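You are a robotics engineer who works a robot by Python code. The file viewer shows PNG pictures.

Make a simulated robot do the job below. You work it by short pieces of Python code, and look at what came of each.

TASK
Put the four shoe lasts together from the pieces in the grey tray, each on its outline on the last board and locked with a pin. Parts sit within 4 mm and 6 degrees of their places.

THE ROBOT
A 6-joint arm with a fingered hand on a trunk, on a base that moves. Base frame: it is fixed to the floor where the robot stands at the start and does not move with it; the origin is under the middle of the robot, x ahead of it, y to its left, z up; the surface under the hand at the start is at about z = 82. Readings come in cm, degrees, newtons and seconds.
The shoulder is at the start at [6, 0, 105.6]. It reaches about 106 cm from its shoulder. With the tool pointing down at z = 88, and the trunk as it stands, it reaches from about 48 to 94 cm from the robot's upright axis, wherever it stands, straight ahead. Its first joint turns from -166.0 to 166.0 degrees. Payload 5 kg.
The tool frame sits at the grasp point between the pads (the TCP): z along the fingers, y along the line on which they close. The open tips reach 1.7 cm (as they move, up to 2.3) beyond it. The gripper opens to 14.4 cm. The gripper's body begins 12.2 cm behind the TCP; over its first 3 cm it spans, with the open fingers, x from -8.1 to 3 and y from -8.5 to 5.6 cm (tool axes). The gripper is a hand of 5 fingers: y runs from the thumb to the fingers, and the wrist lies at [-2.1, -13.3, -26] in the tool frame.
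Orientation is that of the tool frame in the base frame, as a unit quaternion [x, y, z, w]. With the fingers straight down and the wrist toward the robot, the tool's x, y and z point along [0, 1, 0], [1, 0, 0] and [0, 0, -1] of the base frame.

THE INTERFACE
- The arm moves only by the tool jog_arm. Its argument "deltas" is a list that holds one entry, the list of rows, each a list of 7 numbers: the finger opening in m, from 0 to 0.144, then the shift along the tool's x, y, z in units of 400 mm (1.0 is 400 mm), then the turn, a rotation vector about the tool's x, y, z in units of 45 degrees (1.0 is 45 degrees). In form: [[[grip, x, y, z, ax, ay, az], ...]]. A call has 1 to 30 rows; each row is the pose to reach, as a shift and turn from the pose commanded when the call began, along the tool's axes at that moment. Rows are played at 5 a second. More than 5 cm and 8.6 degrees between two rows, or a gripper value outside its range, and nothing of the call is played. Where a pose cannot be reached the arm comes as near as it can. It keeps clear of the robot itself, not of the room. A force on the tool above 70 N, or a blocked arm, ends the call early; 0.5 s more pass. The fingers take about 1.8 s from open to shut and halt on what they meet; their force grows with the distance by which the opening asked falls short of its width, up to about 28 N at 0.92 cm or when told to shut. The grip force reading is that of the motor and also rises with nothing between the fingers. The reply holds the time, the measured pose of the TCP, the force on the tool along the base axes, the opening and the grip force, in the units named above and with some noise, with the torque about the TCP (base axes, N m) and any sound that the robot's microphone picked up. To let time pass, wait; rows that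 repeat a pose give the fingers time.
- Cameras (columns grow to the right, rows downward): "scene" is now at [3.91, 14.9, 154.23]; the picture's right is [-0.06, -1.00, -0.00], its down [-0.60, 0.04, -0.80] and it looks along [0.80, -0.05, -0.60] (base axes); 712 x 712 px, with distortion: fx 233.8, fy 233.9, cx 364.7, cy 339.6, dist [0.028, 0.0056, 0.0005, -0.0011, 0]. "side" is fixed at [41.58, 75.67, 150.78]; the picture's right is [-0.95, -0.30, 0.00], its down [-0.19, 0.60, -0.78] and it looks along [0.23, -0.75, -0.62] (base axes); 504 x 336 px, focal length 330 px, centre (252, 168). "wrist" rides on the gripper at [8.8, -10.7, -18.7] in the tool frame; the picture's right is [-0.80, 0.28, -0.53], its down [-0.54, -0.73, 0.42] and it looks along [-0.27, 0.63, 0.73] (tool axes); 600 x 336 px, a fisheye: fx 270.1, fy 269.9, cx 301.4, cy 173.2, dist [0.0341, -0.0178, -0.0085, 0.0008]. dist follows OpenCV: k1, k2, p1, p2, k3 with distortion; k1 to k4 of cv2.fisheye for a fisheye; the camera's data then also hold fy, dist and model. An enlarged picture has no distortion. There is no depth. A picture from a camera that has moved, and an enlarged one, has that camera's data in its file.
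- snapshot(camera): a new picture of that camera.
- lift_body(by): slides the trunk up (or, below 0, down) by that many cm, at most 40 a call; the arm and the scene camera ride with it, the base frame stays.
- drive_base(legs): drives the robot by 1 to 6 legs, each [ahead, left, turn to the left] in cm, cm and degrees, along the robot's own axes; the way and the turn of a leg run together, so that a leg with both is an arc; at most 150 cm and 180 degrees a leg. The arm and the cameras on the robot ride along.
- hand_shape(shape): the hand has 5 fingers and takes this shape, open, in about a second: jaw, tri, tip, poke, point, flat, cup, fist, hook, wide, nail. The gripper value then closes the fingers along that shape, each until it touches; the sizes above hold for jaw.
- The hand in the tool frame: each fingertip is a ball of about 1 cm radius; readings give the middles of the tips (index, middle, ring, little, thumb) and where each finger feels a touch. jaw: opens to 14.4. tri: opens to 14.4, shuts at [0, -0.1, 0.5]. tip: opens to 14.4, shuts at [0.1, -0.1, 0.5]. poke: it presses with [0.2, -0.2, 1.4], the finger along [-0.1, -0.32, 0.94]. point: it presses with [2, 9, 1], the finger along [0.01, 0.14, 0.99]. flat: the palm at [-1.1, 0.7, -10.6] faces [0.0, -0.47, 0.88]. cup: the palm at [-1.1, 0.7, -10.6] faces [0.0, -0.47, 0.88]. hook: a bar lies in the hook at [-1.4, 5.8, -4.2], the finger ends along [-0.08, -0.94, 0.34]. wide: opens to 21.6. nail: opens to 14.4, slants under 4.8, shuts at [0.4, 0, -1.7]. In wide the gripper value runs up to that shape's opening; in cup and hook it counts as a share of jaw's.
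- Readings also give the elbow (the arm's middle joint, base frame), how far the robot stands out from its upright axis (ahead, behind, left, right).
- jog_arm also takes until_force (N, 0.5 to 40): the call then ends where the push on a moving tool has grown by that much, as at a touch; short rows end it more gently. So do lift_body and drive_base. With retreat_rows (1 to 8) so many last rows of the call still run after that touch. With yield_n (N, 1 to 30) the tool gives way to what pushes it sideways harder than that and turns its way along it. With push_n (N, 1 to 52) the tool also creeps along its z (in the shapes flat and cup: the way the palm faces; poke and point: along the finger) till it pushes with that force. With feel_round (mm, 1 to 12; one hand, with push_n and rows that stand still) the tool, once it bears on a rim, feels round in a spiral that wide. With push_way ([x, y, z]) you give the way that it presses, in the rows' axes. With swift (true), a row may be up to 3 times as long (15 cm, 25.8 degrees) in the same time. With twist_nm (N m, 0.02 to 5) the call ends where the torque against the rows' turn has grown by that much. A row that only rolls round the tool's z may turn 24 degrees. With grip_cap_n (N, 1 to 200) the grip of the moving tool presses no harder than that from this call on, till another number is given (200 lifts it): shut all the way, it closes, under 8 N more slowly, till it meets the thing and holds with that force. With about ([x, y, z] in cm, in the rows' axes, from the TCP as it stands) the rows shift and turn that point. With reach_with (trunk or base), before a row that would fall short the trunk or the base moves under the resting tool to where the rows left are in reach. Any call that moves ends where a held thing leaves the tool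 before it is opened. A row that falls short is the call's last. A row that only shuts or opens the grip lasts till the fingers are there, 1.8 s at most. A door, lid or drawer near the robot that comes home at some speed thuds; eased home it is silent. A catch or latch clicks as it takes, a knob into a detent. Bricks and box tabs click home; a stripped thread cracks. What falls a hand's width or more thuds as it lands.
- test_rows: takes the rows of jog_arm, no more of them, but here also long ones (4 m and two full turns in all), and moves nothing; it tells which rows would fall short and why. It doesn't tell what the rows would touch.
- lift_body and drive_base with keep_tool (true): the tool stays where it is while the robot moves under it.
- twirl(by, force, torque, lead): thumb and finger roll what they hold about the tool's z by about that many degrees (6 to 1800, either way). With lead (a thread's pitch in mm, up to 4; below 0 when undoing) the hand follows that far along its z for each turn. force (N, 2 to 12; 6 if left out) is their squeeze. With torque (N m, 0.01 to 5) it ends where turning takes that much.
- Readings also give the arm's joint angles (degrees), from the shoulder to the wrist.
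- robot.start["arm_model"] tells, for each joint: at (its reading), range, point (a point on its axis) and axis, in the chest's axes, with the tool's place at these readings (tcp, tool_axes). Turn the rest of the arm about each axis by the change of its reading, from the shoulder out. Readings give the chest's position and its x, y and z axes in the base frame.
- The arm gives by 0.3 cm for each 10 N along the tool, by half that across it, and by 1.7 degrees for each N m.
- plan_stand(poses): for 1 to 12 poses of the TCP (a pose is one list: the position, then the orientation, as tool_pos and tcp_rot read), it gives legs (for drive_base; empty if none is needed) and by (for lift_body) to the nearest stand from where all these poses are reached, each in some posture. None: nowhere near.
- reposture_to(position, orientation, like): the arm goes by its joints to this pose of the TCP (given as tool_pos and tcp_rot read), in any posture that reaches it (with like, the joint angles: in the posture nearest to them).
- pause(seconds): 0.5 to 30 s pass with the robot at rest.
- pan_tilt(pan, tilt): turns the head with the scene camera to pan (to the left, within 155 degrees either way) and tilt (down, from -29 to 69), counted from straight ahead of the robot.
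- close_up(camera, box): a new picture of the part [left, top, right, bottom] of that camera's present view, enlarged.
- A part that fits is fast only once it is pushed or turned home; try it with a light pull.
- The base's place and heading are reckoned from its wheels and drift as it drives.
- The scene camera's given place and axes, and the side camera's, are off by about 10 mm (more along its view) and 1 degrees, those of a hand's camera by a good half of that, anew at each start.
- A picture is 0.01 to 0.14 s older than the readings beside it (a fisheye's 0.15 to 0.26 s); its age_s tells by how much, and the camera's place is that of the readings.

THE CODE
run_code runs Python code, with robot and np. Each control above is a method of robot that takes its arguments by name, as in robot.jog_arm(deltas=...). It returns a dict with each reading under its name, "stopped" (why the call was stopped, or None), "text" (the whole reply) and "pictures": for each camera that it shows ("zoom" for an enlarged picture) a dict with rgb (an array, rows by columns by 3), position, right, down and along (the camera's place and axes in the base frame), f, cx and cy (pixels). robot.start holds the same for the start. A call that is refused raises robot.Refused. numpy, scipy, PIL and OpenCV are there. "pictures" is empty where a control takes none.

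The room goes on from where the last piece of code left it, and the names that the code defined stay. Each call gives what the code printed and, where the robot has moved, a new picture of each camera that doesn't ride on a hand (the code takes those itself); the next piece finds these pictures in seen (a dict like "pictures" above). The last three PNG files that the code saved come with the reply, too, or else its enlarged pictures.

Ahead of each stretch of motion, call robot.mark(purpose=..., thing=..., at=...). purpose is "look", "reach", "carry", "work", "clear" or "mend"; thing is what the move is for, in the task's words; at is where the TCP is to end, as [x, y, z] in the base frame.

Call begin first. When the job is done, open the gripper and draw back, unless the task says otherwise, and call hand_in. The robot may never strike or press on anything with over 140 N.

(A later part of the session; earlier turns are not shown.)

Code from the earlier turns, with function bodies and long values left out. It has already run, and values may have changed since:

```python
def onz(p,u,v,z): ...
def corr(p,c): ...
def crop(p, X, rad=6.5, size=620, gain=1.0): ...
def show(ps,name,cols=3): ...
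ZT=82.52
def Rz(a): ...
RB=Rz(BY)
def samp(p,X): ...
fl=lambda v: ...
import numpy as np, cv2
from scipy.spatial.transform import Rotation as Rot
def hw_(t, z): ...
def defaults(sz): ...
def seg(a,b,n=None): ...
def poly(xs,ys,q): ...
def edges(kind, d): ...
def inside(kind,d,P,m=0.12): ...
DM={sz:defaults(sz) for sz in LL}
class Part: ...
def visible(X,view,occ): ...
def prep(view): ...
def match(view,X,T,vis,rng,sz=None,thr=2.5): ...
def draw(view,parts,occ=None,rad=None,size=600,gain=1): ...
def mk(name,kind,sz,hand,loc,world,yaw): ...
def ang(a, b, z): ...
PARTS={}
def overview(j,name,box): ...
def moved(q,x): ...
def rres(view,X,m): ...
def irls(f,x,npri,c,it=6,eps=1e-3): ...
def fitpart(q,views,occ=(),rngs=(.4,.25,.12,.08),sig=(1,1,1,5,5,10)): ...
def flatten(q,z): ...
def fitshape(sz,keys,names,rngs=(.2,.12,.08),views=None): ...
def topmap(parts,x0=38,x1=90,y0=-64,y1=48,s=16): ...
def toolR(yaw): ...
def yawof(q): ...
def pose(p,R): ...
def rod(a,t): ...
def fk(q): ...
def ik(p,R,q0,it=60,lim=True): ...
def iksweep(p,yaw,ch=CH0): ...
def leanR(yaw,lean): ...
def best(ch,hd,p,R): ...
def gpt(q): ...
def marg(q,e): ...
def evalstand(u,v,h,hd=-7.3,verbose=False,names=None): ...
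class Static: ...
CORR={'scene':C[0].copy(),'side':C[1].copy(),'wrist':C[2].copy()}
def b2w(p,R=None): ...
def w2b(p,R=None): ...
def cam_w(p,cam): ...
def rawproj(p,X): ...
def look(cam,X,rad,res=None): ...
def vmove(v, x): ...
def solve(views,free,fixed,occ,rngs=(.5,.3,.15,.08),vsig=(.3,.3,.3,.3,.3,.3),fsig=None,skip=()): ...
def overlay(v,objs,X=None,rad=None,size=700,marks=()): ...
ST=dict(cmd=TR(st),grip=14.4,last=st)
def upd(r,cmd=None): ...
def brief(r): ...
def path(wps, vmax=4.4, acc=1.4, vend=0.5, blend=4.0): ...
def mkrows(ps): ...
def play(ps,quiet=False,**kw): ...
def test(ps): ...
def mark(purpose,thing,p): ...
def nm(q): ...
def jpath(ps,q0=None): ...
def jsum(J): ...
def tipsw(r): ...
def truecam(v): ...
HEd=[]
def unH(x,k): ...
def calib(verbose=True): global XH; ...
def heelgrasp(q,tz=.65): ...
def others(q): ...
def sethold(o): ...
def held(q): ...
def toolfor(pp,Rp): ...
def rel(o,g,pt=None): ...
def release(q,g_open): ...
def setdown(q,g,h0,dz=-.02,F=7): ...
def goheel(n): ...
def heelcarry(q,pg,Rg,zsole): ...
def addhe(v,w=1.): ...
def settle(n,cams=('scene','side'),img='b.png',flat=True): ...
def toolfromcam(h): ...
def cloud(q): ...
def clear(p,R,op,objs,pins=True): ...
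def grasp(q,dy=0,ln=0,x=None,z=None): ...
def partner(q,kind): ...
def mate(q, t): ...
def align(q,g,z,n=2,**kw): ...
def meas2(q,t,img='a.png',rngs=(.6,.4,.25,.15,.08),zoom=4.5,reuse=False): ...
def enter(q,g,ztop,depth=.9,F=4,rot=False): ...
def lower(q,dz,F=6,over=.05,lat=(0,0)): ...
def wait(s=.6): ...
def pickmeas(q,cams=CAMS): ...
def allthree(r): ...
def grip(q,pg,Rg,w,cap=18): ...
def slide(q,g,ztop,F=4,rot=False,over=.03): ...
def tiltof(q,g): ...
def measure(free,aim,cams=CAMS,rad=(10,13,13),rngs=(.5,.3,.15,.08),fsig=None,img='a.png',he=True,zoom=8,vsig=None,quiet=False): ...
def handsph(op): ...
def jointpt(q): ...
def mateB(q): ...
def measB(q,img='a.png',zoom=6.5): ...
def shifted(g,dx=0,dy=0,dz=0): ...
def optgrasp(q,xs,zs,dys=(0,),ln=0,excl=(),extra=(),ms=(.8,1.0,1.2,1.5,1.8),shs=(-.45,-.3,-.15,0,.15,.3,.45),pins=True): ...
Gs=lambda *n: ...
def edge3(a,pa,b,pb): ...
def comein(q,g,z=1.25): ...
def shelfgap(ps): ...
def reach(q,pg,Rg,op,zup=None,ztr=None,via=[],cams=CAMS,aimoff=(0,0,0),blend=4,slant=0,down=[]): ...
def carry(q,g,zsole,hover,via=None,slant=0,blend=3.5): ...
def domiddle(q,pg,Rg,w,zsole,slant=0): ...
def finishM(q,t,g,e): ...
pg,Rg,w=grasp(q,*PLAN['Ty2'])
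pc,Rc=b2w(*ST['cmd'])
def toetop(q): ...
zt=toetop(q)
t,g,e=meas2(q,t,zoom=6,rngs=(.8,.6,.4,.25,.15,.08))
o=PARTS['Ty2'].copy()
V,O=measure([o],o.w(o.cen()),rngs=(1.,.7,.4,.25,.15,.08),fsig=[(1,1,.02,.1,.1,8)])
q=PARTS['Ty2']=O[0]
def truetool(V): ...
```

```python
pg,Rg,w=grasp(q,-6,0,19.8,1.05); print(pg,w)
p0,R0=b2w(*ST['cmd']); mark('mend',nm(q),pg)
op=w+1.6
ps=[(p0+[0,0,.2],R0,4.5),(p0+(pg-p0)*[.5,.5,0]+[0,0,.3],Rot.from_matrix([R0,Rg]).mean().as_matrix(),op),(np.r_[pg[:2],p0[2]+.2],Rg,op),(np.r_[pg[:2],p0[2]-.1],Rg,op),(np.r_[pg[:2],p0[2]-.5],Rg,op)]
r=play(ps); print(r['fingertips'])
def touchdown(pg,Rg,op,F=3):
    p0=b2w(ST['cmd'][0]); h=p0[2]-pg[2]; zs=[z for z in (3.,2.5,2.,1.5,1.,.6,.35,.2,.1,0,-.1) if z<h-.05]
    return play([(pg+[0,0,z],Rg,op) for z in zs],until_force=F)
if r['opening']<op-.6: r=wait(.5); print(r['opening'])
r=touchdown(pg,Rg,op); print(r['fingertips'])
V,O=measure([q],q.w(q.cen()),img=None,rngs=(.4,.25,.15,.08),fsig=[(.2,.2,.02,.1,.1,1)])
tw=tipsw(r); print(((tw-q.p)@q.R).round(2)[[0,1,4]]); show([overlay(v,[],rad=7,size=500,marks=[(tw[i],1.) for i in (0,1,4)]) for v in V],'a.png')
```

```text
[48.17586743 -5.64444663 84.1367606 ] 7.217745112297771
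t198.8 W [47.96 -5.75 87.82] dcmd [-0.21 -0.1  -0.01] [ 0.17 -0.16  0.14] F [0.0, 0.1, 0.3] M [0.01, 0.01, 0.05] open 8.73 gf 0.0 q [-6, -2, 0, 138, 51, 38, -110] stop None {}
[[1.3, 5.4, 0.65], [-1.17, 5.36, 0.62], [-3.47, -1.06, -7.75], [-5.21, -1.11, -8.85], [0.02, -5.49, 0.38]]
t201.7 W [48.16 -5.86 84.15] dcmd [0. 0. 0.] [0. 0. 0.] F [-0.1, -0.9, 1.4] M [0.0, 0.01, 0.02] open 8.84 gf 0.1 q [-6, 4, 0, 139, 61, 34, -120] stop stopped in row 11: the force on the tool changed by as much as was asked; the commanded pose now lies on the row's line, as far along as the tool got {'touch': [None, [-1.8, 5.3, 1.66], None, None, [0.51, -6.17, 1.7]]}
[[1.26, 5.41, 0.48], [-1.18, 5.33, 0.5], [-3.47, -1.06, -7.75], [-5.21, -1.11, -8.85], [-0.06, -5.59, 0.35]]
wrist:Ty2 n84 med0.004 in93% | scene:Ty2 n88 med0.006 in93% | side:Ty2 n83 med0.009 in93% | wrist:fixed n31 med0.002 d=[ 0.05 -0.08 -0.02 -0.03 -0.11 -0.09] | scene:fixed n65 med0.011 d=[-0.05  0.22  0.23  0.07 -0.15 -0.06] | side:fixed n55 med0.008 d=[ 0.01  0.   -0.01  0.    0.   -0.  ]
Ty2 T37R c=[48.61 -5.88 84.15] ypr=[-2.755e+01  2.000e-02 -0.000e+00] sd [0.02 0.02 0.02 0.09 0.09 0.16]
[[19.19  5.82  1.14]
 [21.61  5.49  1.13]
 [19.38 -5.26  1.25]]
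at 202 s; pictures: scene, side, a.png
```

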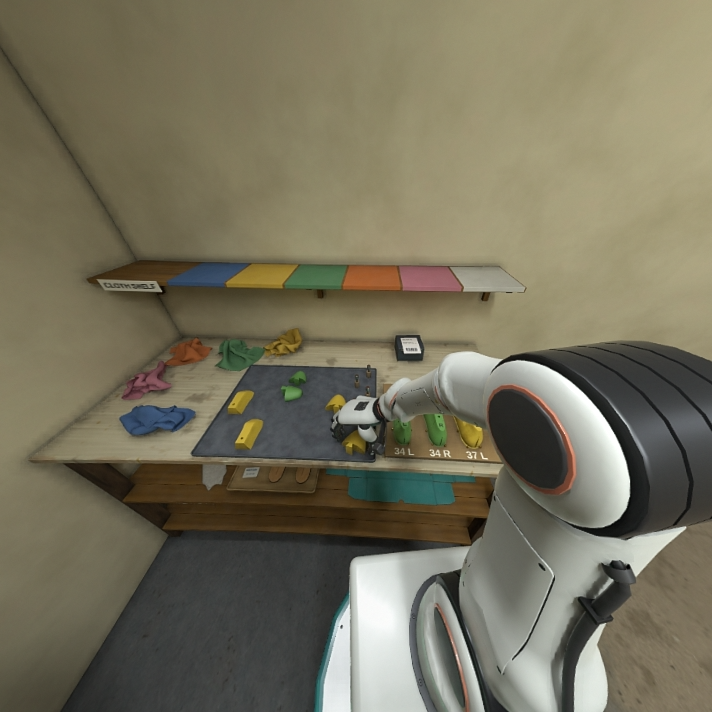

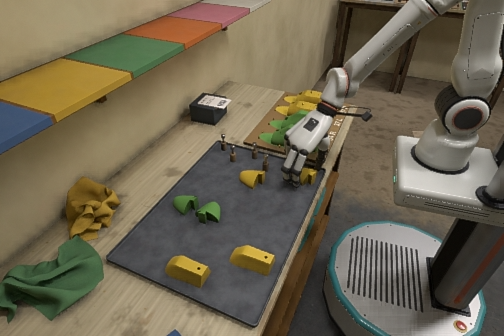

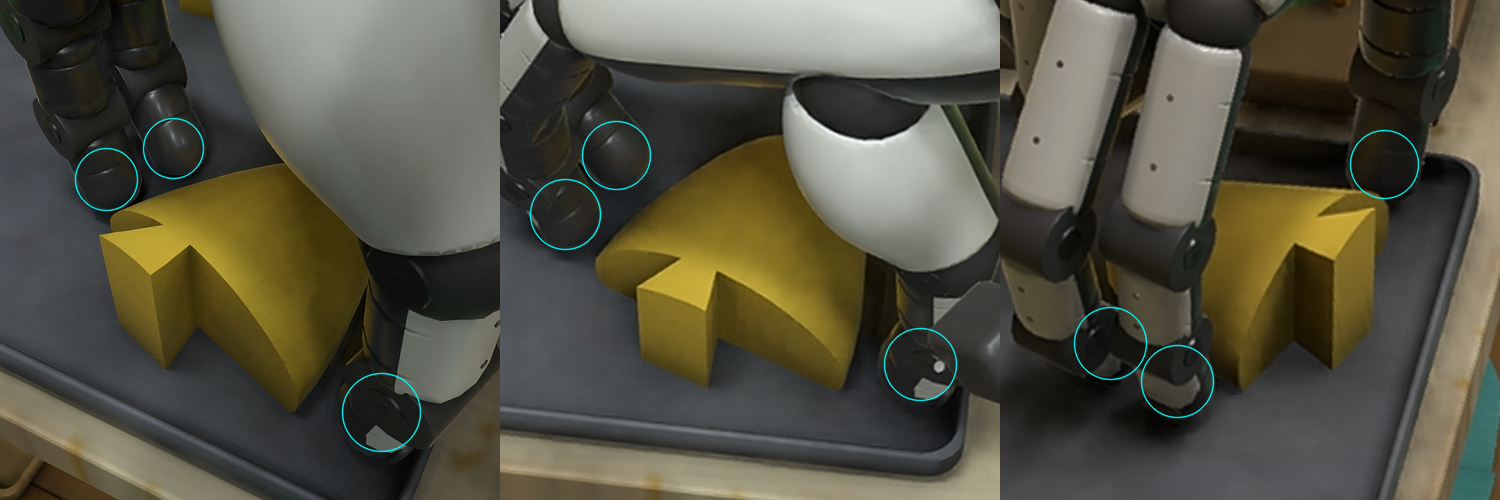

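```python
addhe(V[0]); pc,Rc=b2w(*ST['cmd']); mark('mend',nm(q),pc)
r=play([(pc+Rc[:,1]*.05,Rc,w+.9),(pc+Rc[:,1]*.1,Rc,w+.4),(pc+Rc[:,1]*.1,Rc,0)],grip_cap_n=10)
if not allthree(r) or r['grasp_force']<8.5: r=wait(.5); brief(r)
def normals(r):
    for i in (0,1,4):
        if r['touch'][i]: n=np.array(r['touch'][i])-r['fingertips'][i]; print(i,'down %.0f plan %.0f len %.2f'%(np.degrees(np.arctan2(n[2],np.hypot(n[0],n[1]))),np.degrees(np.arctan2(n[0],abs(n[1]))),np.linalg.norm(n)))
normals(r); print(r['fingertips'])
V,O=measure([q],q.w(q.cen()),rngs=(.5,.3,.15,.08)); print('moved by grip',rel(O[0],q)); sethold(O[0])
```

```text
t203.0 W [48.27 -5.63 84.02] dcmd [ 0.05  0.15 -0.13] [0.14 0.08 0.  ] F [1.0, 0.2, 1.7] M [0.02, -0.04, 0.0] open 6.61 gf 9.8 q [-6, 4, 0, 139, 61, 34, -120] stop None {'touch': [[1.33, 3.76, 0.87], [-1.12, 3.38, 0.82], None, None, [0.42, -3.61, 0.83]]}
0 down 18 plan 2 len 0.80
1 down 24 plan 5 len 0.86
4 down 26 plan 26 len 0.95
[[1.31, 4.52, 0.63], [-1.19, 4.16, 0.47], [-3.47, -0.89, -8.97], [-5.09, -0.86, -9.76], [0.04, -4.38, 0.42]]
wrist:Ty2 n83 med0.006 in95% | scene:Ty2 n87 med0.007 in93% | side:Ty2 n84 med0.008 in94% | wrist:fixed n23 med0.002 d=[ 0.11  0.01  0.14 -0.15 -0.05 -0.12] | scene:fixed n61 med0.010 d=[-0.01  0.24  0.19  0.04 -0.12 -0.13] | side:fixed n52 med0.009 d=[ 0.01 -0.01  0.    0.    0.   -0.  ]
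Ty2 T37R c=[48.65 -5.77 84.18] ypr=[-2.705e+01 -1.000e-02  7.000e-02] sd [0.02 0.03 0.03 0.23 0.19 0.17]
moved by grip d=[-0.028  0.118  0.047] rot=[ 0.08 -0.02  0.49]
at 203 s; pictures: scene, side, a.png
```

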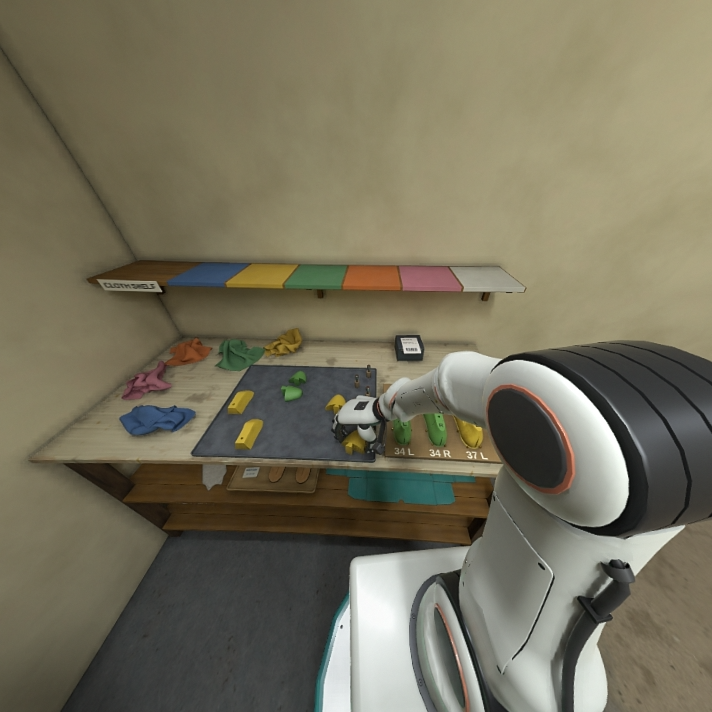

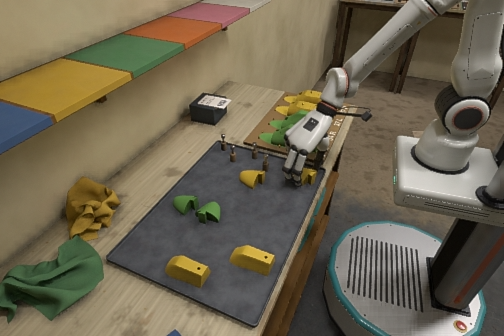

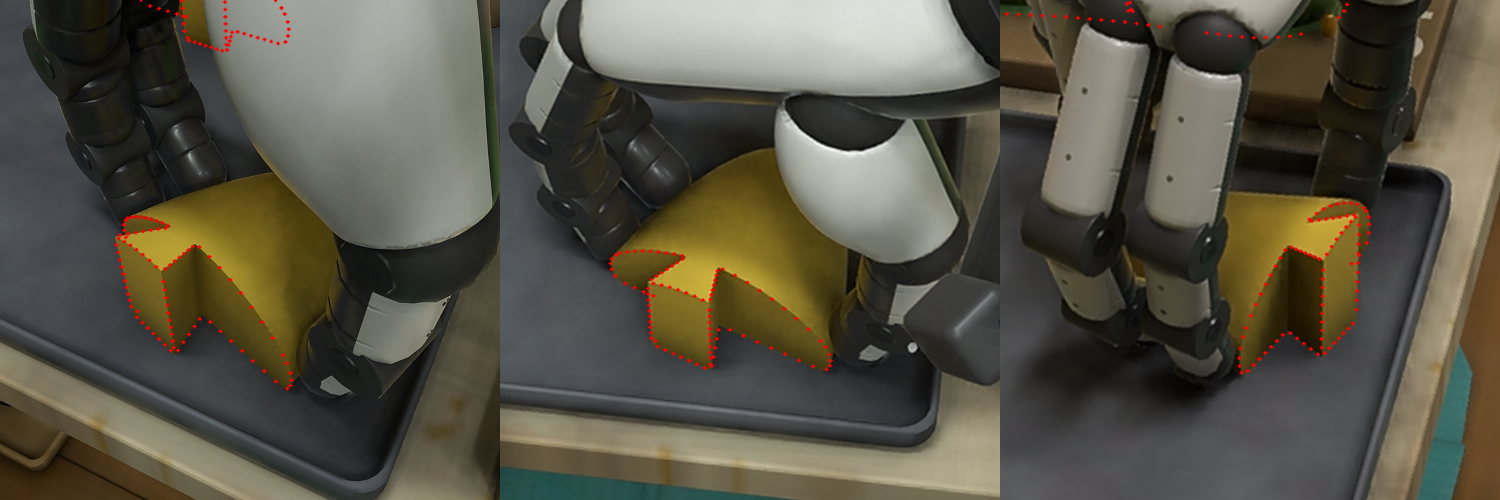

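```python
pc,Rc=b2w(*ST['cmd']); t=partner(q,'M'); g=mate(q,t); mark('carry',nm(q),toolfor(g.p,g.R)[0])
r=play([(pc+[0,0,z],Rc,0) for z in (.15,.4,.8,1.2)]); 
if not r['stopped']:
    r=wait(.5); brief(r); normals(r)
    h=held(q); V,O=measure([h],h.w(h.cen()),rngs=(.5,.3,.15,.08)); print('vs expected',rel(O[0],h))
```

```text
t204.3 W [48.18 -5.62 85.45] dcmd [-0.03  0.16  0.1 ] [0.14 0.08 0.  ] F [0.9, 0.8, 3.2] M [0.0, 0.08, -0.02] open 5.18 gf 5.0 q [-7, 2, 0, 139, 58, 35, -116] stop None {'touch': [[1.35, 2.96, 1.21], None, None, None, [0.41, -2.71, 1.14]]}
t204.8 W [48.19 -5.62 85.49] dcmd [-0.02  0.16  0.14] [0.14 0.08 0.  ] F [0.0, 0.7, 4.2] M [0.03, 0.02, -0.03] open 4.79 gf 4.4 q [-7, 2, 0, 139, 57, 35, -116] stop None {'touch': [[1.35, 2.95, 1.15], [-0.58, 2.84, 1.57], None, None, [0.35, -2.83, 1.1]]}
0 down 45 plan 15 len 0.69
1 down 53 plan 59 len 1.30
4 down 61 plan 31 len 0.94
wrist:Ty2 n34 med0.014 in76% | scene:Ty2 n30 med0.024 in70% | side:Ty2 n16 med0.020 in62% | wrist:fixed n18 med0.013 d=[ 0.42  0.4  -0.12 -0.02  0.03 -0.51] | scene:fixed n64 med0.006 d=[ 0.01  0.17  0.23 -0.02 -0.09  0.22] | side:fixed n86 med0.010 d=[-0. -0. -0. -0. -0. -0.]
Ty2 T37R c=[48.99 -5.3  85.32] ypr=[-23.43  -3.92   6.27] sd [0.04 0.04 0.08 0.46 0.51 0.36]
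vs expected d=[ 0.099  0.573 -0.062] rot=[ 6.31 -3.7   3.83]
at 205 s; pictures: scene, side, a.png
```

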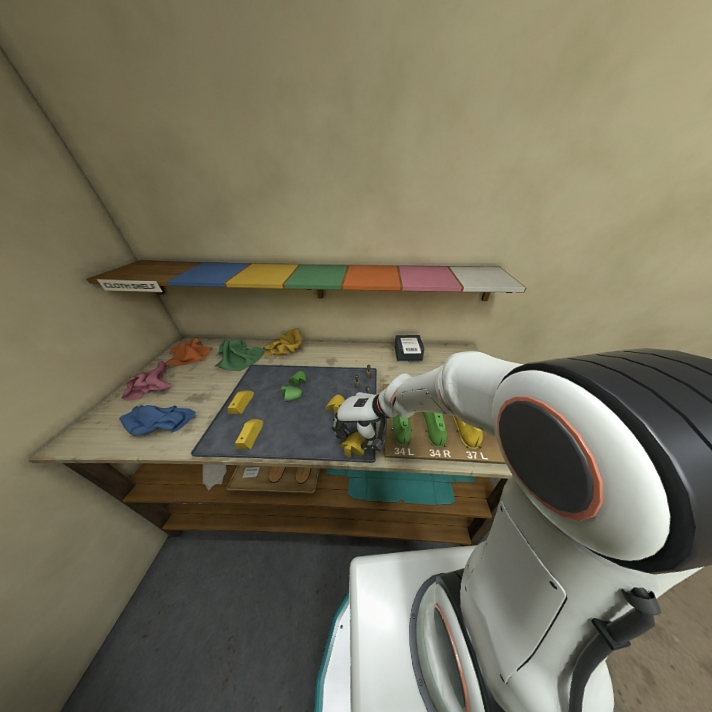

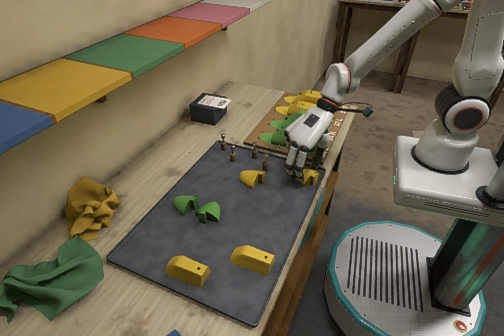

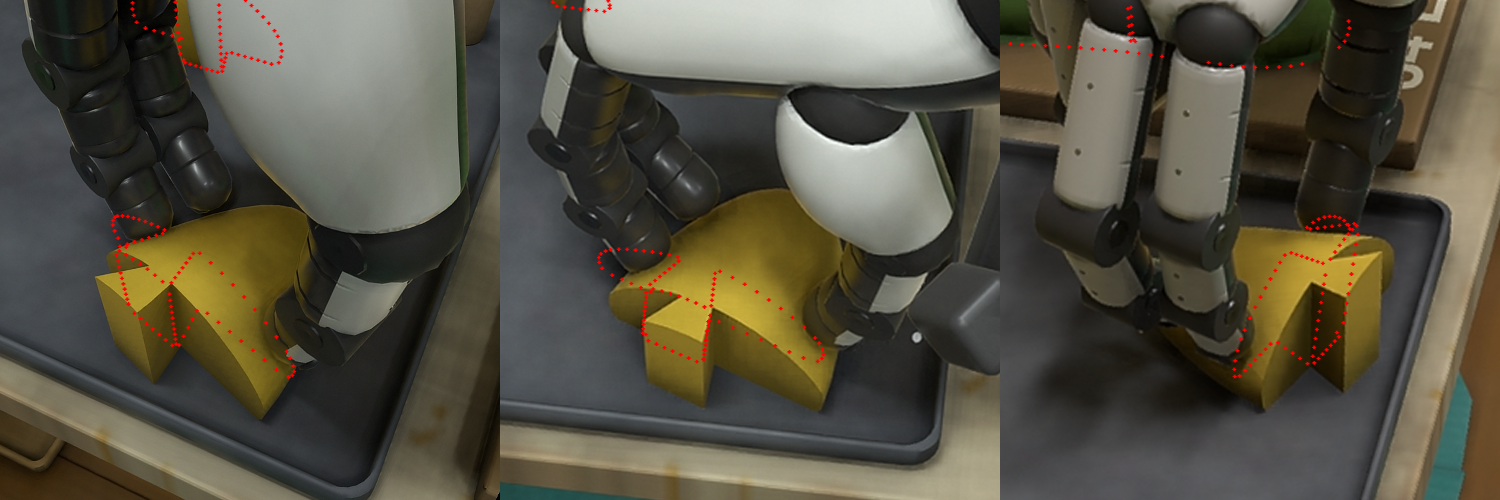

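```python
pc,Rc=b2w(*ST['cmd']); mark('mend',nm(q),pc+[0,0,1.5])
r=play([(pc,Rc,7.),(pc+[0,0,.6],Rc,8.),(pc+[0,0,1.2],Rc,9.)],quiet=True)
r=robot.hand_shape(shape='tip'); upd(r); ST['grip']=14.4; brief(r); print(r['fingertips'])
vs=[look(c,np.array([48.3,-5.8,84.]),10) for c in ('scene','side')]
bestq=None
for dx in (0,-.6,-1.2):
    for dyaw in (0,-4):
        o=q.copy(); o.R=Rz(-27+dyaw); o.p=np.array([48.6,-5.8,0])+o.R[:,0]*dx-o.R@o.cen(); o.p[2]=ZT
        o=fitpart(o,vs,rngs=(.6,.4,.25,.12),sig=(1,1,.05,.3,.3,8)); sc=sum(o.q[0])*o.q[2]
        if bestq is None or sc>bestq[0]: bestq=(sc,o)
o=bestq[1]; V,O=measure([o],o.w(o.cen()),rngs=(.4,.25,.15,.08),fsig=[(1,1,.3,2,2,8)],zoom=10); q=PARTS['Ty2']=O[0]
```

```text
t208.6 W [48.25 -5.72 86.48] dcmd [ 0.04  0.06 -0.07] [0.14 0.08 0.  ] F [0.4, -0.4, 0.3] M [-0.04, 0.02, -0.01] open 13.54 gf 0.1 q [-7, 0, 0, 139, 55, 36, -113] stop None {}
[[0.1, 8.2, 0.45], [-1.33, -0.44, -6.38], [-3.5, -1.05, -7.91], [-5.12, -1.15, -8.8], [0.01, -8.23, 0.28]]
wrist:Ty2 n88 med0.004 in99% | scene:Ty2 n91 med0.006 in98% | side:Ty2 n84 med0.008 in96% | wrist:fixed n1 med9.000 d=[ 0.1   0.01  0.06 -0.15  0.05  0.04] | scene:fixed n47 med0.008 d=[-0.06  0.23  0.24  0.02 -0.13 -0.09] | side:fixed n25 med0.009 d=[ 0.01  0.   -0.    0.    0.   -0.  ]
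Ty2 T37R c=[47.86 -5.48 84.16] ypr=[-2.802e+01  1.000e-02 -5.000e-02] sd [0.02 0.04 0.05 0.23 0.2  0.19]
at 209 s; pictures: scene, side, a.png
```

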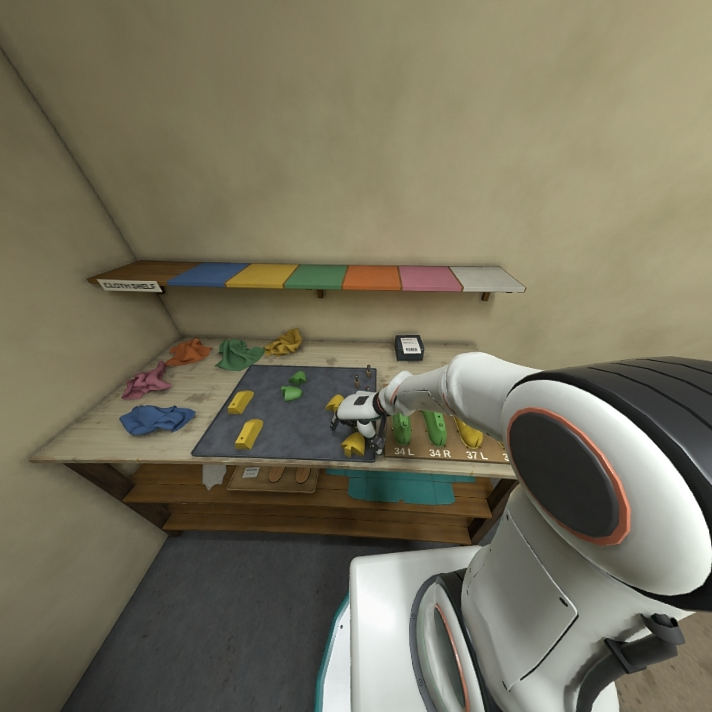

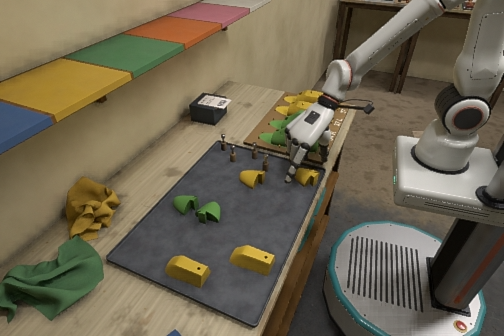

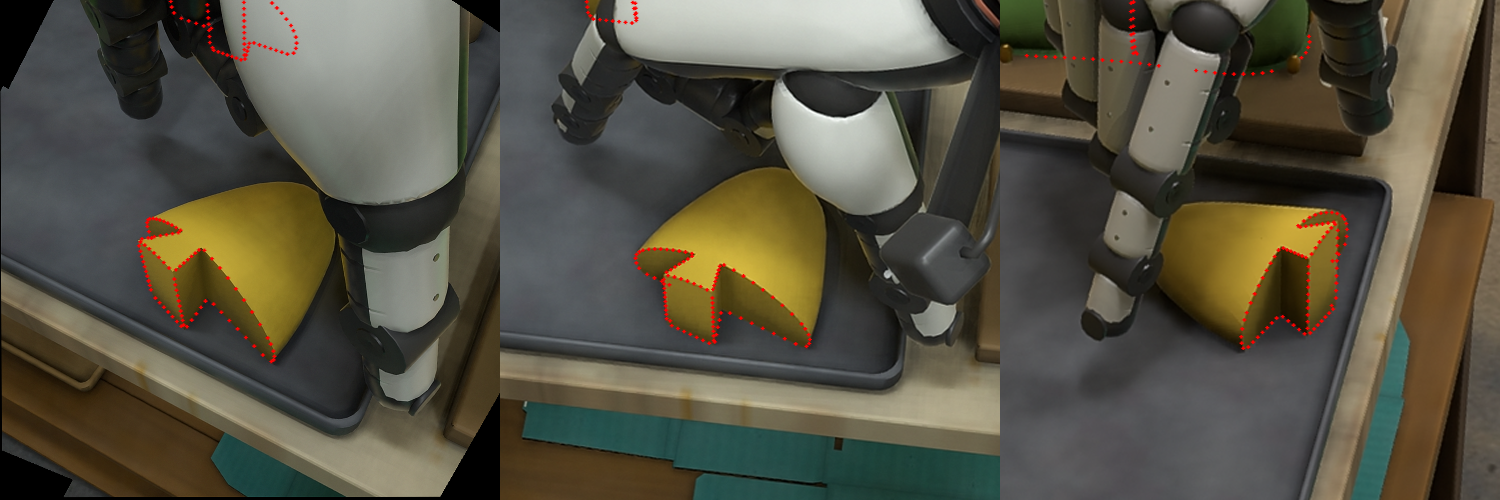

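```python
flatten(q,ZT)
v=V[1]; c=crop(v,v['aim'],10,500)
rim=[onz(c,u-500,w_,ZT+.75) for u,w_ in [(510,333),(700,352),(860,368),(893,340),(903,200)]]; print([(RB.T@p).round(2).tolist() for p in rim])
pg,Rg,w=grasp(q,0,0,19.2,1.05); op=w+1.2
S=handsph(op)[-8:-4]; th=pg+Rg@[0,-op/2-1.1,.45]; print('thumb',(RB.T@th).round(2),[(RB.T@(pg+Rg@[x,-op/2-1.65,1.6])).round(2).tolist() for x in (-.6,.6)],w)
```

```text
[[43.67, 9.35, 83.27], [43.78, 1.79, 83.27], [43.87, -4.51, 83.27], [45.26, -5.68, 83.27], [51.78, -5.5, 83.27]]
thumb [45.19 -4.15 83.67] [[45.55, -4.88, 82.52], [44.43, -4.45, 82.52]] 7.572989571851108
at 209 s; pictures: none, as the robot has not moved
```

```python
p0,R0=b2w(*ST['cmd']); mark('mend',nm(q),pg); pg=pg+Rg[:,1]*.15
Rm=Rot.from_matrix([R0,Rg]).mean().as_matrix()
r=play([(np.r_[(p0+pg)[:2]/2,p0[2]],Rm,11),(np.r_[pg[:2],p0[2]-.2],Rg,op),(np.r_[pg[:2],p0[2]-.5],Rg,op)]); 
for k in range(3):
    if r['fingertips'][0][1]>op/2+1.25: r=wait(.5)
print(r['opening'],r['fingertips'])
r=touchdown(pg,Rg,op); print(r['fingertips'])
V,O=measure([q],q.w(q.cen()),img=None,rngs=(.4,.25,.15,.08),fsig=[(.2,.2,.02,.1,.1,1)])
tw=tipsw(r); print(((tw-q.p)@q.R).round(2)[[0,4]]); show([overlay(v,[],rad=7,size=500,marks=[(tw[i],1.) for i in (0,4)]) for v in V],'a.png')
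```

```text
t209.8 W [46.95 -4.71 86.08] dcmd [-0.    0.14  0.03] [-0.08  0.29 -0.04] F [-0.2, -0.5, -0.2] M [-0.01, 0.0, 0.0] open 9.59 gf 3.7 q [-8, 1, 0, 138, 53, 39, -116] stop None {}
9.59 [[0.09, 5.58, 0.59], [-1.13, -0.54, -6.7], [-3.5, -1.05, -7.91], [-5.12, -1.15, -8.8], [0.02, -5.85, 0.46]]
t212.3 W [46.78 -4.61 84.07] dcmd [0. 0. 0.] [0. 0. 0.] F [0.8, -1.2, 0.9] M [0.04, -0.06, 0.03] open 9.0 gf 0.0 q [-8, 4, 0, 139, 58, 37, -121] stop stopped in row 8: the force on the tool changed by as much as was asked; the commanded pose now lies on the row's line, as far along as the tool got {'touch': [[0.41, 5.89, 1.64], None, None, None, None]}
[[-0.1, 5.43, 0.66], [-1.13, -0.54, -6.7], [-3.51, -1.0, -7.78], [-5.21, -1.13, -8.81], [-0.08, -5.64, 0.44]]
wrist:Ty2 n82 med0.004 in98% | scene:Ty2 n85 med0.006 in93% | side:Ty2 n85 med0.008 in95% | wrist:fixed n1 med9.000 d=[ 0.15 -0.05 -0.12 -0.05  0.08 -0.15] | scene:fixed n57 med0.010 d=[-0.08  0.21  0.27  0.04 -0.16 -0.02] | side:fixed n17 med0.018 d=[ 0.01  0.01 -0.01  0.    0.   -0.  ]
Ty2 T37R c=[47.86 -5.51 84.13] ypr=[-27.98   0.     0.  ] sd [0.02 0.03 0.02 0.09 0.09 0.19]
[[19.05  6.2   0.88]
 [19.   -4.87  1.11]]
at 212 s; pictures: scene, side, a.png
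```

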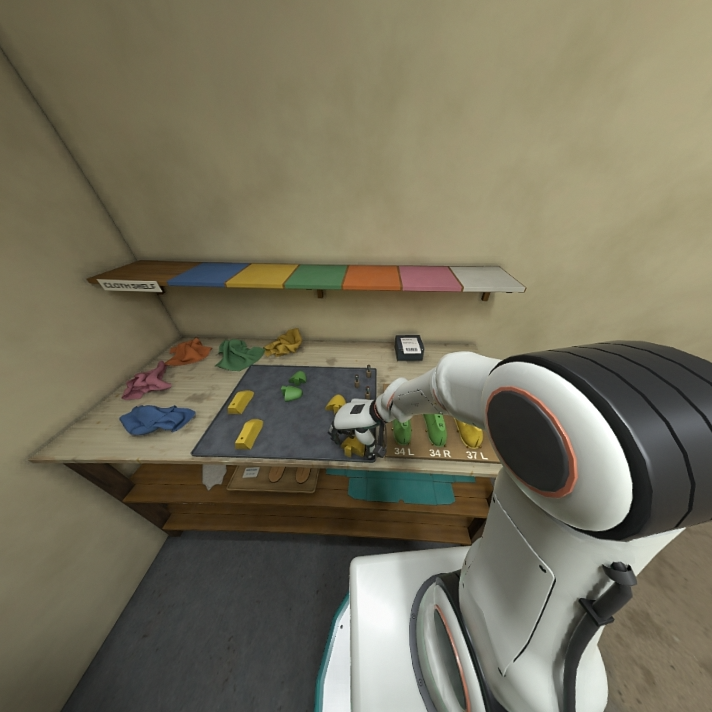

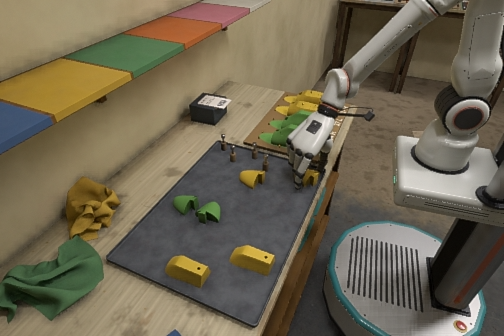

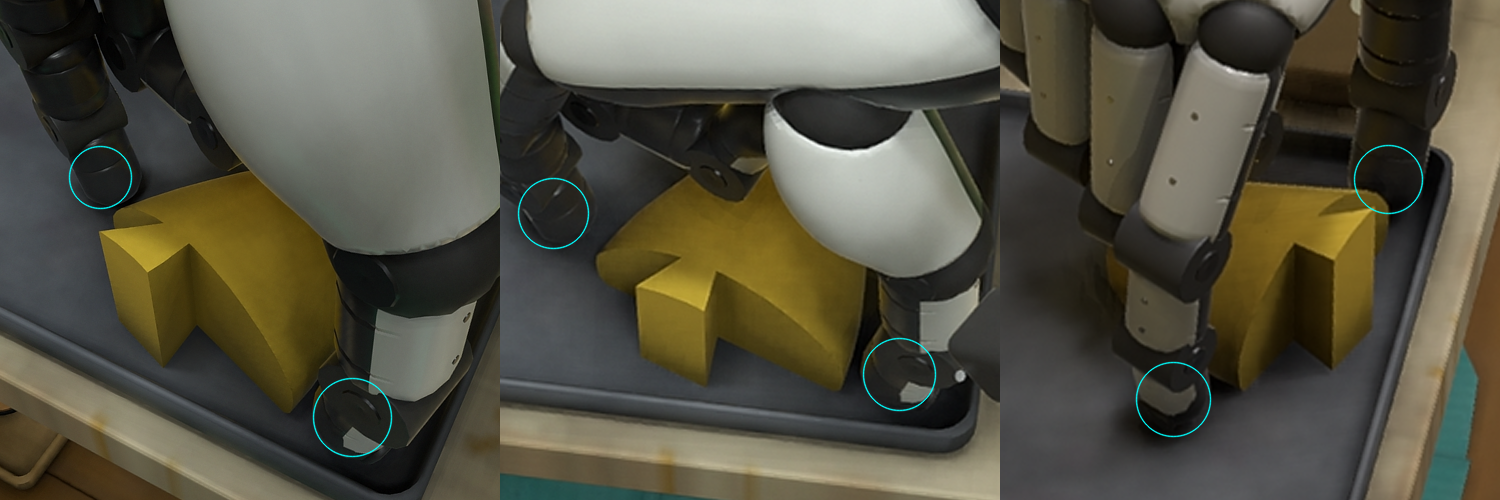

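```python
pc,Rc=b2w(*ST['cmd']); mark('mend',nm(q),pc); pn=pc-Rc[:,1]*.15-Rc[:,0]*.05
r=play([((pc+pn)/2,Rc,w+.7),(pn,Rc,w+.3),(pn,Rc,0)],grip_cap_n=10)
if r['grasp_force']<8.5: r=wait(.5); brief(r)
normals(r); print(r['fingertips'])
V,O=measure([q],q.w(q.cen()),rngs=(.5,.3,.15,.08),img=None); print('moved by grip',rel(O[0],q)); sethold(O[0])
mark('carry',nm(q),toolfor(g.p,g.R)[0])
r=play([(pn+[0,0,z],Rc,0) for z in (.1,.25,.45,.65)]); 
if not r['stopped']:
    r=wait(.5); brief(r); normals(r)
    h=held(q); V,O=measure([h],h.w(h.cen()),rngs=(.5,.3,.15,.08)); print('vs expected',rel(O[0],h))
```

```text
t214.4 W [46.9  -4.96 84.18] dcmd [ 0.15 -0.2   0.11] [0.   0.   0.11] F [-0.5, 0.6, 2.5] M [-0.01, 0.02, 0.02] open 6.77 gf 10.2 q [-7, 4, 0, 139, 58, 37, -122] stop None {'touch': [[0.22, 3.86, 0.91], None, None, None, [0.33, -3.7, 0.84]]}
0 down 26 plan 18 len 0.75
4 down 28 plan 22 len 1.03
[[0.01, 4.5, 0.58], [-1.13, -0.63, -7.79], [-3.52, -0.86, -8.84], [-5.13, -0.91, -9.67], [-0.01, -4.54, 0.36]]
wrist:Ty2 n82 med0.006 in98% | scene:Ty2 n89 med0.007 in92% | side:Ty2 n85 med0.009 in94% | wrist:fixed n1 med9.000 d=[ 0.14 -0.02  0.03 -0.11  0.01 -0.12] | scene:fixed n59 med0.009 d=[-0.03  0.24  0.2   0.04 -0.11 -0.1 ] | side:fixed n18 med0.016 d=[ 0.01 -0.    0.    0.    0.   -0.  ]
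Ty2 T37R c=[47.88 -5.33 84.18] ypr=[-2.885e+01 -1.000e-02  5.000e-02] sd [0.02 0.04 0.05 0.23 0.21 0.19]
moved by grip d=[-0.056  0.144  0.064] rot=[ 0.05 -0.01 -0.83]
t215.7 W [47.12 -4.8  84.7 ] dcmd [ 0.37 -0.04 -0.02] [0.   0.   0.11] F [-0.5, 0.4, -1.1] M [0.03, 0.02, 0.01] open 6.51 gf 10.4 q [-7, 3, 0, 139, 56, 38, -120] stop None {'touch': [[0.22, 3.72, 0.8], None, None, None, [0.3, -3.62, 0.76]]}
t216.2 W [47.12 -4.8  84.69] dcmd [ 0.37 -0.04 -0.03] [0.   0.   0.11] F [-0.1, 0.4, -1.4] M [0.0, 0.01, 0.0] open 6.51 gf 10.1 q [-7, 3, 0, 139, 56, 38, -120] stop None {'touch': [[0.23, 3.66, 0.84], None, None, None, [0.3, -3.62, 0.7]]}
0 down 20 plan 23 len 0.71
4 down 21 plan 5 len 0.90
wrist:Ty2 n81 med0.004 in99% | scene:Ty2 n88 med0.006 in89% | side:Ty2 n87 med0.010 in87% | wrist:fixed n1 med9.000 d=[ 0.16 -0.12 -0.03  0.04  0.13 -0.15] | scene:fixed n55 med0.008 d=[-0.    0.26  0.17  0.04 -0.13 -0.17] | side:fixed n48 med0.015 d=[-0.01 -0.01 -0.    0.    0.   -0.  ]
Ty2 T37R c=[47.82 -5.46 84.51] ypr=[-30.82   3.21   2.31] sd [0.02 0.04 0.04 0.22 0.21 0.18]
vs expected d=[ 0.014 -0.138 -0.321] rot=[ 2.31  3.18 -2.03]
at 216 s; pictures: scene, side, a.png
```

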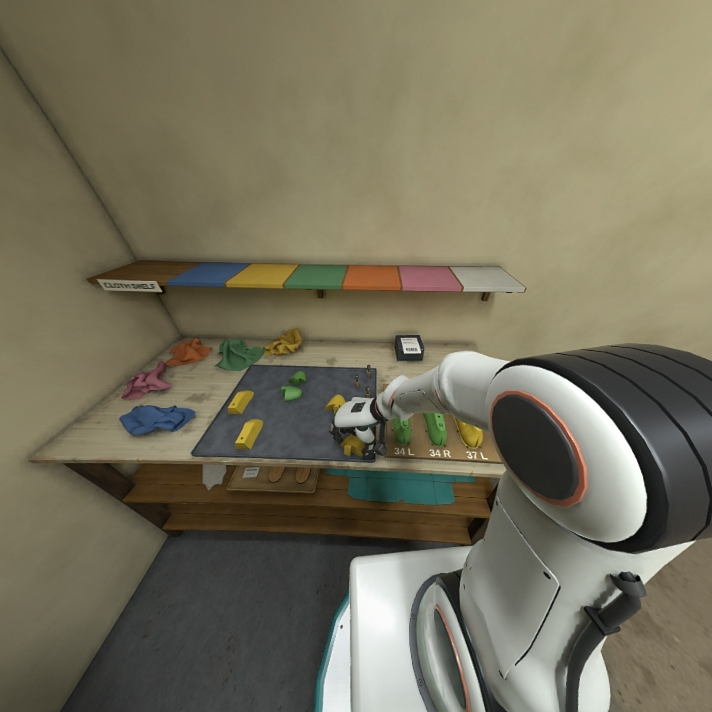

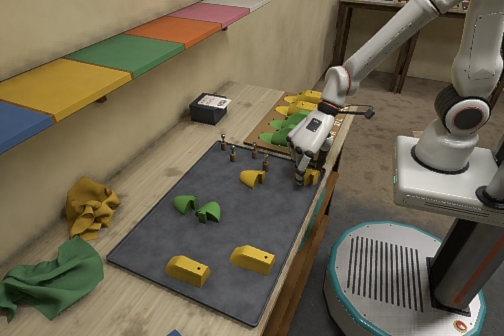

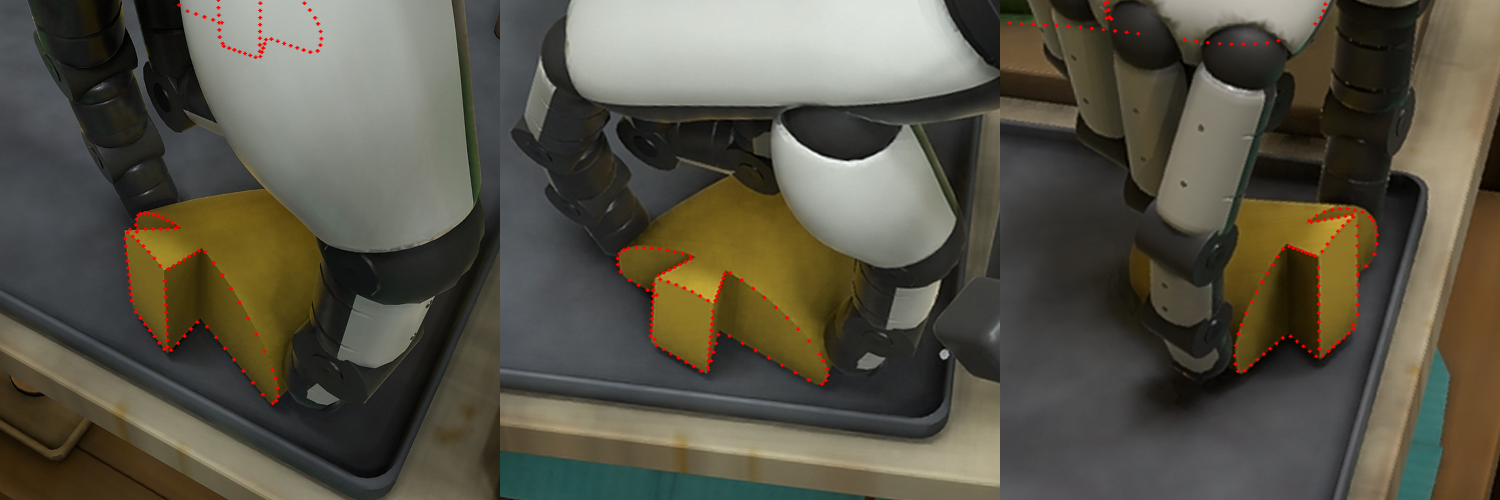

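```python
sethold(O[0]); pc,Rc=b2w(*ST['cmd'])
r=play([(pc+[0,0,z],Rc,0) for z in (.15,.35,.5)]); r=wait(.6); brief(r)
h=held(q); V,O=measure([h],h.w(h.cen()),rngs=(.5,.3,.15,.08),img=None); print('vs expected',rel(O[0],h)); sethold(O[0])
r=wait(2); brief(r); normals(r)
h=held(q); V,O=measure([h],h.w(h.cen()),rngs=(.5,.3,.15,.08)); print('creep in 2 s',rel(O[0],h)); sethold(O[0])
```

```text
t217.3 W [46.84 -4.79 85.21] dcmd [ 0.08 -0.03 -0.  ] [-0. -0. -0.] F [-0.3, 0.5, -1.1] M [-0.01, -0.02, -0.05] open 6.51 gf 10.1 q [-7, 2, 0, 139, 55, 38, -118] stop None {'touch': [[0.29, 3.62, 0.78], None, None, None, [0.27, -3.61, 0.75]]}
t217.9 W [46.88 -4.83 85.22] dcmd [ 0.12 -0.07  0.01] [-0. -0. -0.] F [0.2, 0.3, -0.7] M [-0.03, -0.01, -0.01] open 6.43 gf 10.1 q [-7, 2, 0, 139, 55, 38, -118] stop None {'touch': [[0.21, 3.69, 0.88], None, None, None, [0.16, -3.48, 0.69]]}
wrist:Ty2 n84 med0.006 in94% | scene:Ty2 n86 med0.007 in91% | side:Ty2 n86 med0.010 in86% | wrist:fixed n1 med9.000 d=[ 0.13  0.02 -0.04 -0.06  0.08  0.14] | scene:fixed n53 med0.007 d=[-0.    0.25  0.16  0.06 -0.11 -0.18] | side:fixed n47 med0.015 d=[ 0.   -0.01  0.    0.    0.   -0.  ]
Ty2 T37R c=[47.91 -5.41 84.96] ypr=[-30.23   3.29   2.09] sd [0.02 0.04 0.04 0.23 0.21 0.18]
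vs expected d=[ 0.054  0.081 -0.051] rot=[-0.25  0.1   0.58]
t219.9 W [46.96 -4.97 85.36] dcmd [ 0.2  -0.21  0.15] [-0.11  0.03  0.11] F [1.3, -0.3, 4.0] M [0.0, 0.0, 0.0] open 5.44 gf 4.4 q [-7, 2, 0, 138, 54, 38, -118] stop None {'touch': [[0.18, 3.09, 1.04], None, None, None, [0.17, -3.12, 1.05]]}
0 down 43 plan 20 len 0.70
4 down 50 plan 21 len 0.89
wrist:Ty2 n24 med0.026 in58% | scene:Ty2 n29 med0.012 in79% | side:Ty2 n19 med0.024 in58% | wrist:fixed n1 med9.000 d=[ 0.24  0.44 -0.31  0.02 -0.05  0.01] | scene:fixed n51 med0.008 d=[ 0.03  0.23  0.17  0.02 -0.1  -0.04] | side:fixed n56 med0.012 d=[-0.01 -0.01  0.01  0.    0.   -0.  ]
Ty2 T37R c=[48.12 -5.09 84.57] ypr=[-27.92   4.87  -1.8 ] sd [0.04 0.05 0.09 0.76 0.84 0.55]
creep in 2 s d=[ 0.042  0.375 -0.406] rot=[-4.06  1.59  2.3 ]
at 220 s; pictures: scene, side, a.png
```

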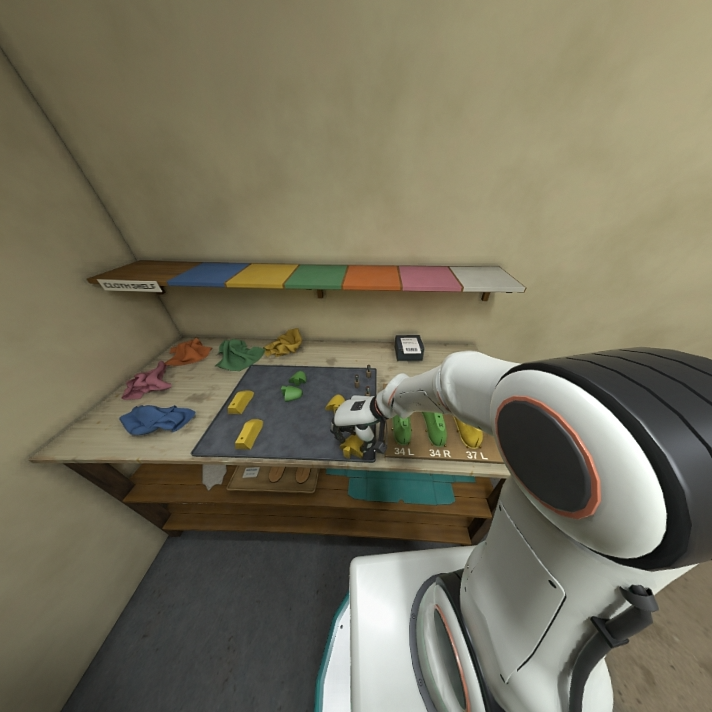

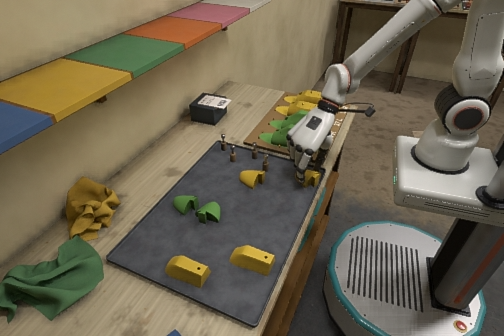

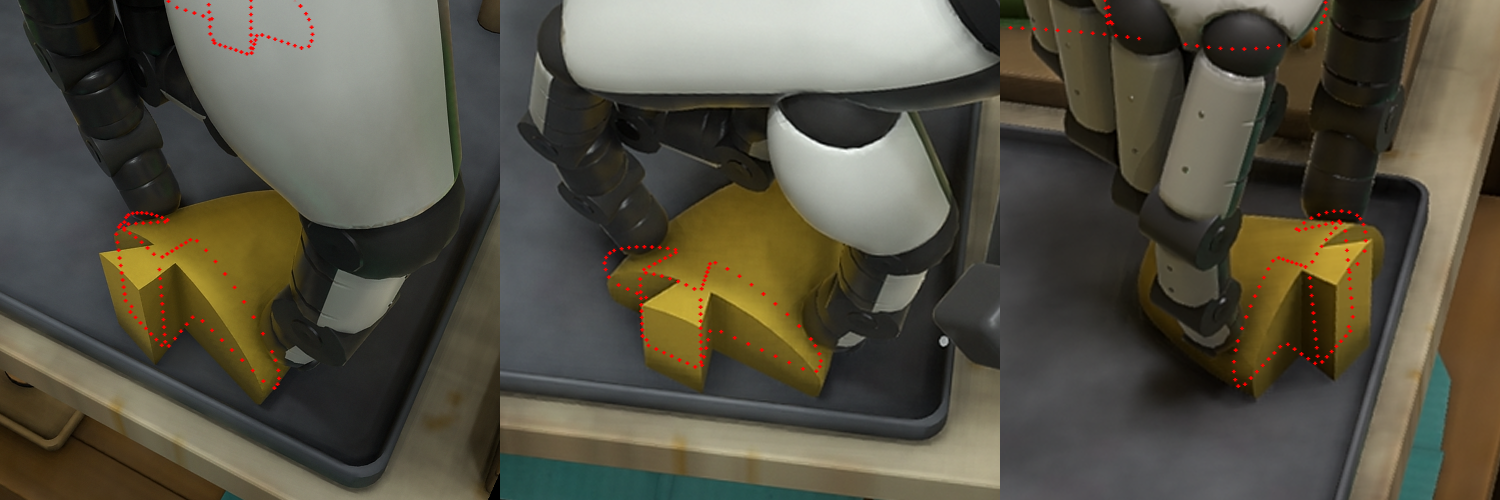

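```python
pc,Rc=b2w(*ST['cmd']); pup=np.r_[pc[:2],88.1]-q.R[:,0]*1.2; mark('mend',nm(q),pup)
r=play([(pc,Rc,6.6),(pc+[0,0,.7],Rc,6.6),(pc+[0,0,1.8],Rc,6.),(np.r_[(pc+pup)[:2]/2,87.9],Rc,4.8),(pup,Rc,3.7)]); r=wait(.5); print(r['fingertips'])
def refind(q,c0,yaw0,cams=('scene','side'),dxs=(0,-.6,-1.2),dyaws=(0,-4,4)):
    vs=[look(c,np.r_[c0,84.],10) for c in cams]; b=None
    for dx in dxs:
        for dyaw in dyaws:
            o=q.copy(); o.R=Rz(yaw0+dyaw); o.p=np.r_[c0,0]+o.R[:,0]*dx-o.R@o.cen(); o.p[2]=ZT
            o=fitpart(o,vs,rngs=(.6,.4,.25,.12),sig=(1,1,.05,.3,.3,8)); sc=sum(o.q[0])*o.q[2]
            if b is None or sc>b[0]: b=(sc,o)
    o=b[1]; V,O=measure([o],o.w(o.cen()),rngs=(.4,.25,.15,.08),fsig=[(1,1,.3,2,2,8)],zoom=8); return O[0]
q=PARTS['Ty2']=refind(q,[47.9,-5.4],-30)
```

```text
t223.2 W [45.95 -4.36 88.15] dcmd [ 0.25 -0.16  0.05] [-0.11  0.03  0.  ] F [0.0, -0.4, 0.2] M [0.0, 0.02, 0.0] open 4.3 gf 4.6 q [-8, -3, 0, 139, 48, 40, -111] stop None {}
[[0.08, 2.35, 0.51], [-1.2, -0.63, -6.95], [-3.47, -1.04, -8.04], [-5.12, -1.11, -9.0], [0.11, -2.36, 0.36]]
wrist:Ty2 n87 med0.005 in98% | scene:Ty2 n86 med0.006 in93% | side:Ty2 n81 med0.008 in96% | wrist:fixed n1 med9.000 d=[ 0.07 -0.   -0.09 -0.14  0.04 -0.02] | scene:fixed n21 med0.015 d=[-0.01  0.25  0.18  0.   -0.12 -0.11] | side:fixed n21 med0.011 d=[ 0.01  0.01 -0.01  0.    0.    0.  ]
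Ty2 T37R c=[47.42 -5.08 84.17] ypr=[-2.879e+01  2.000e-02 -8.000e-02] sd [0.03 0.05 0.05 0.24 0.21 0.19]
at 224 s; pictures: scene, side, a.png
```

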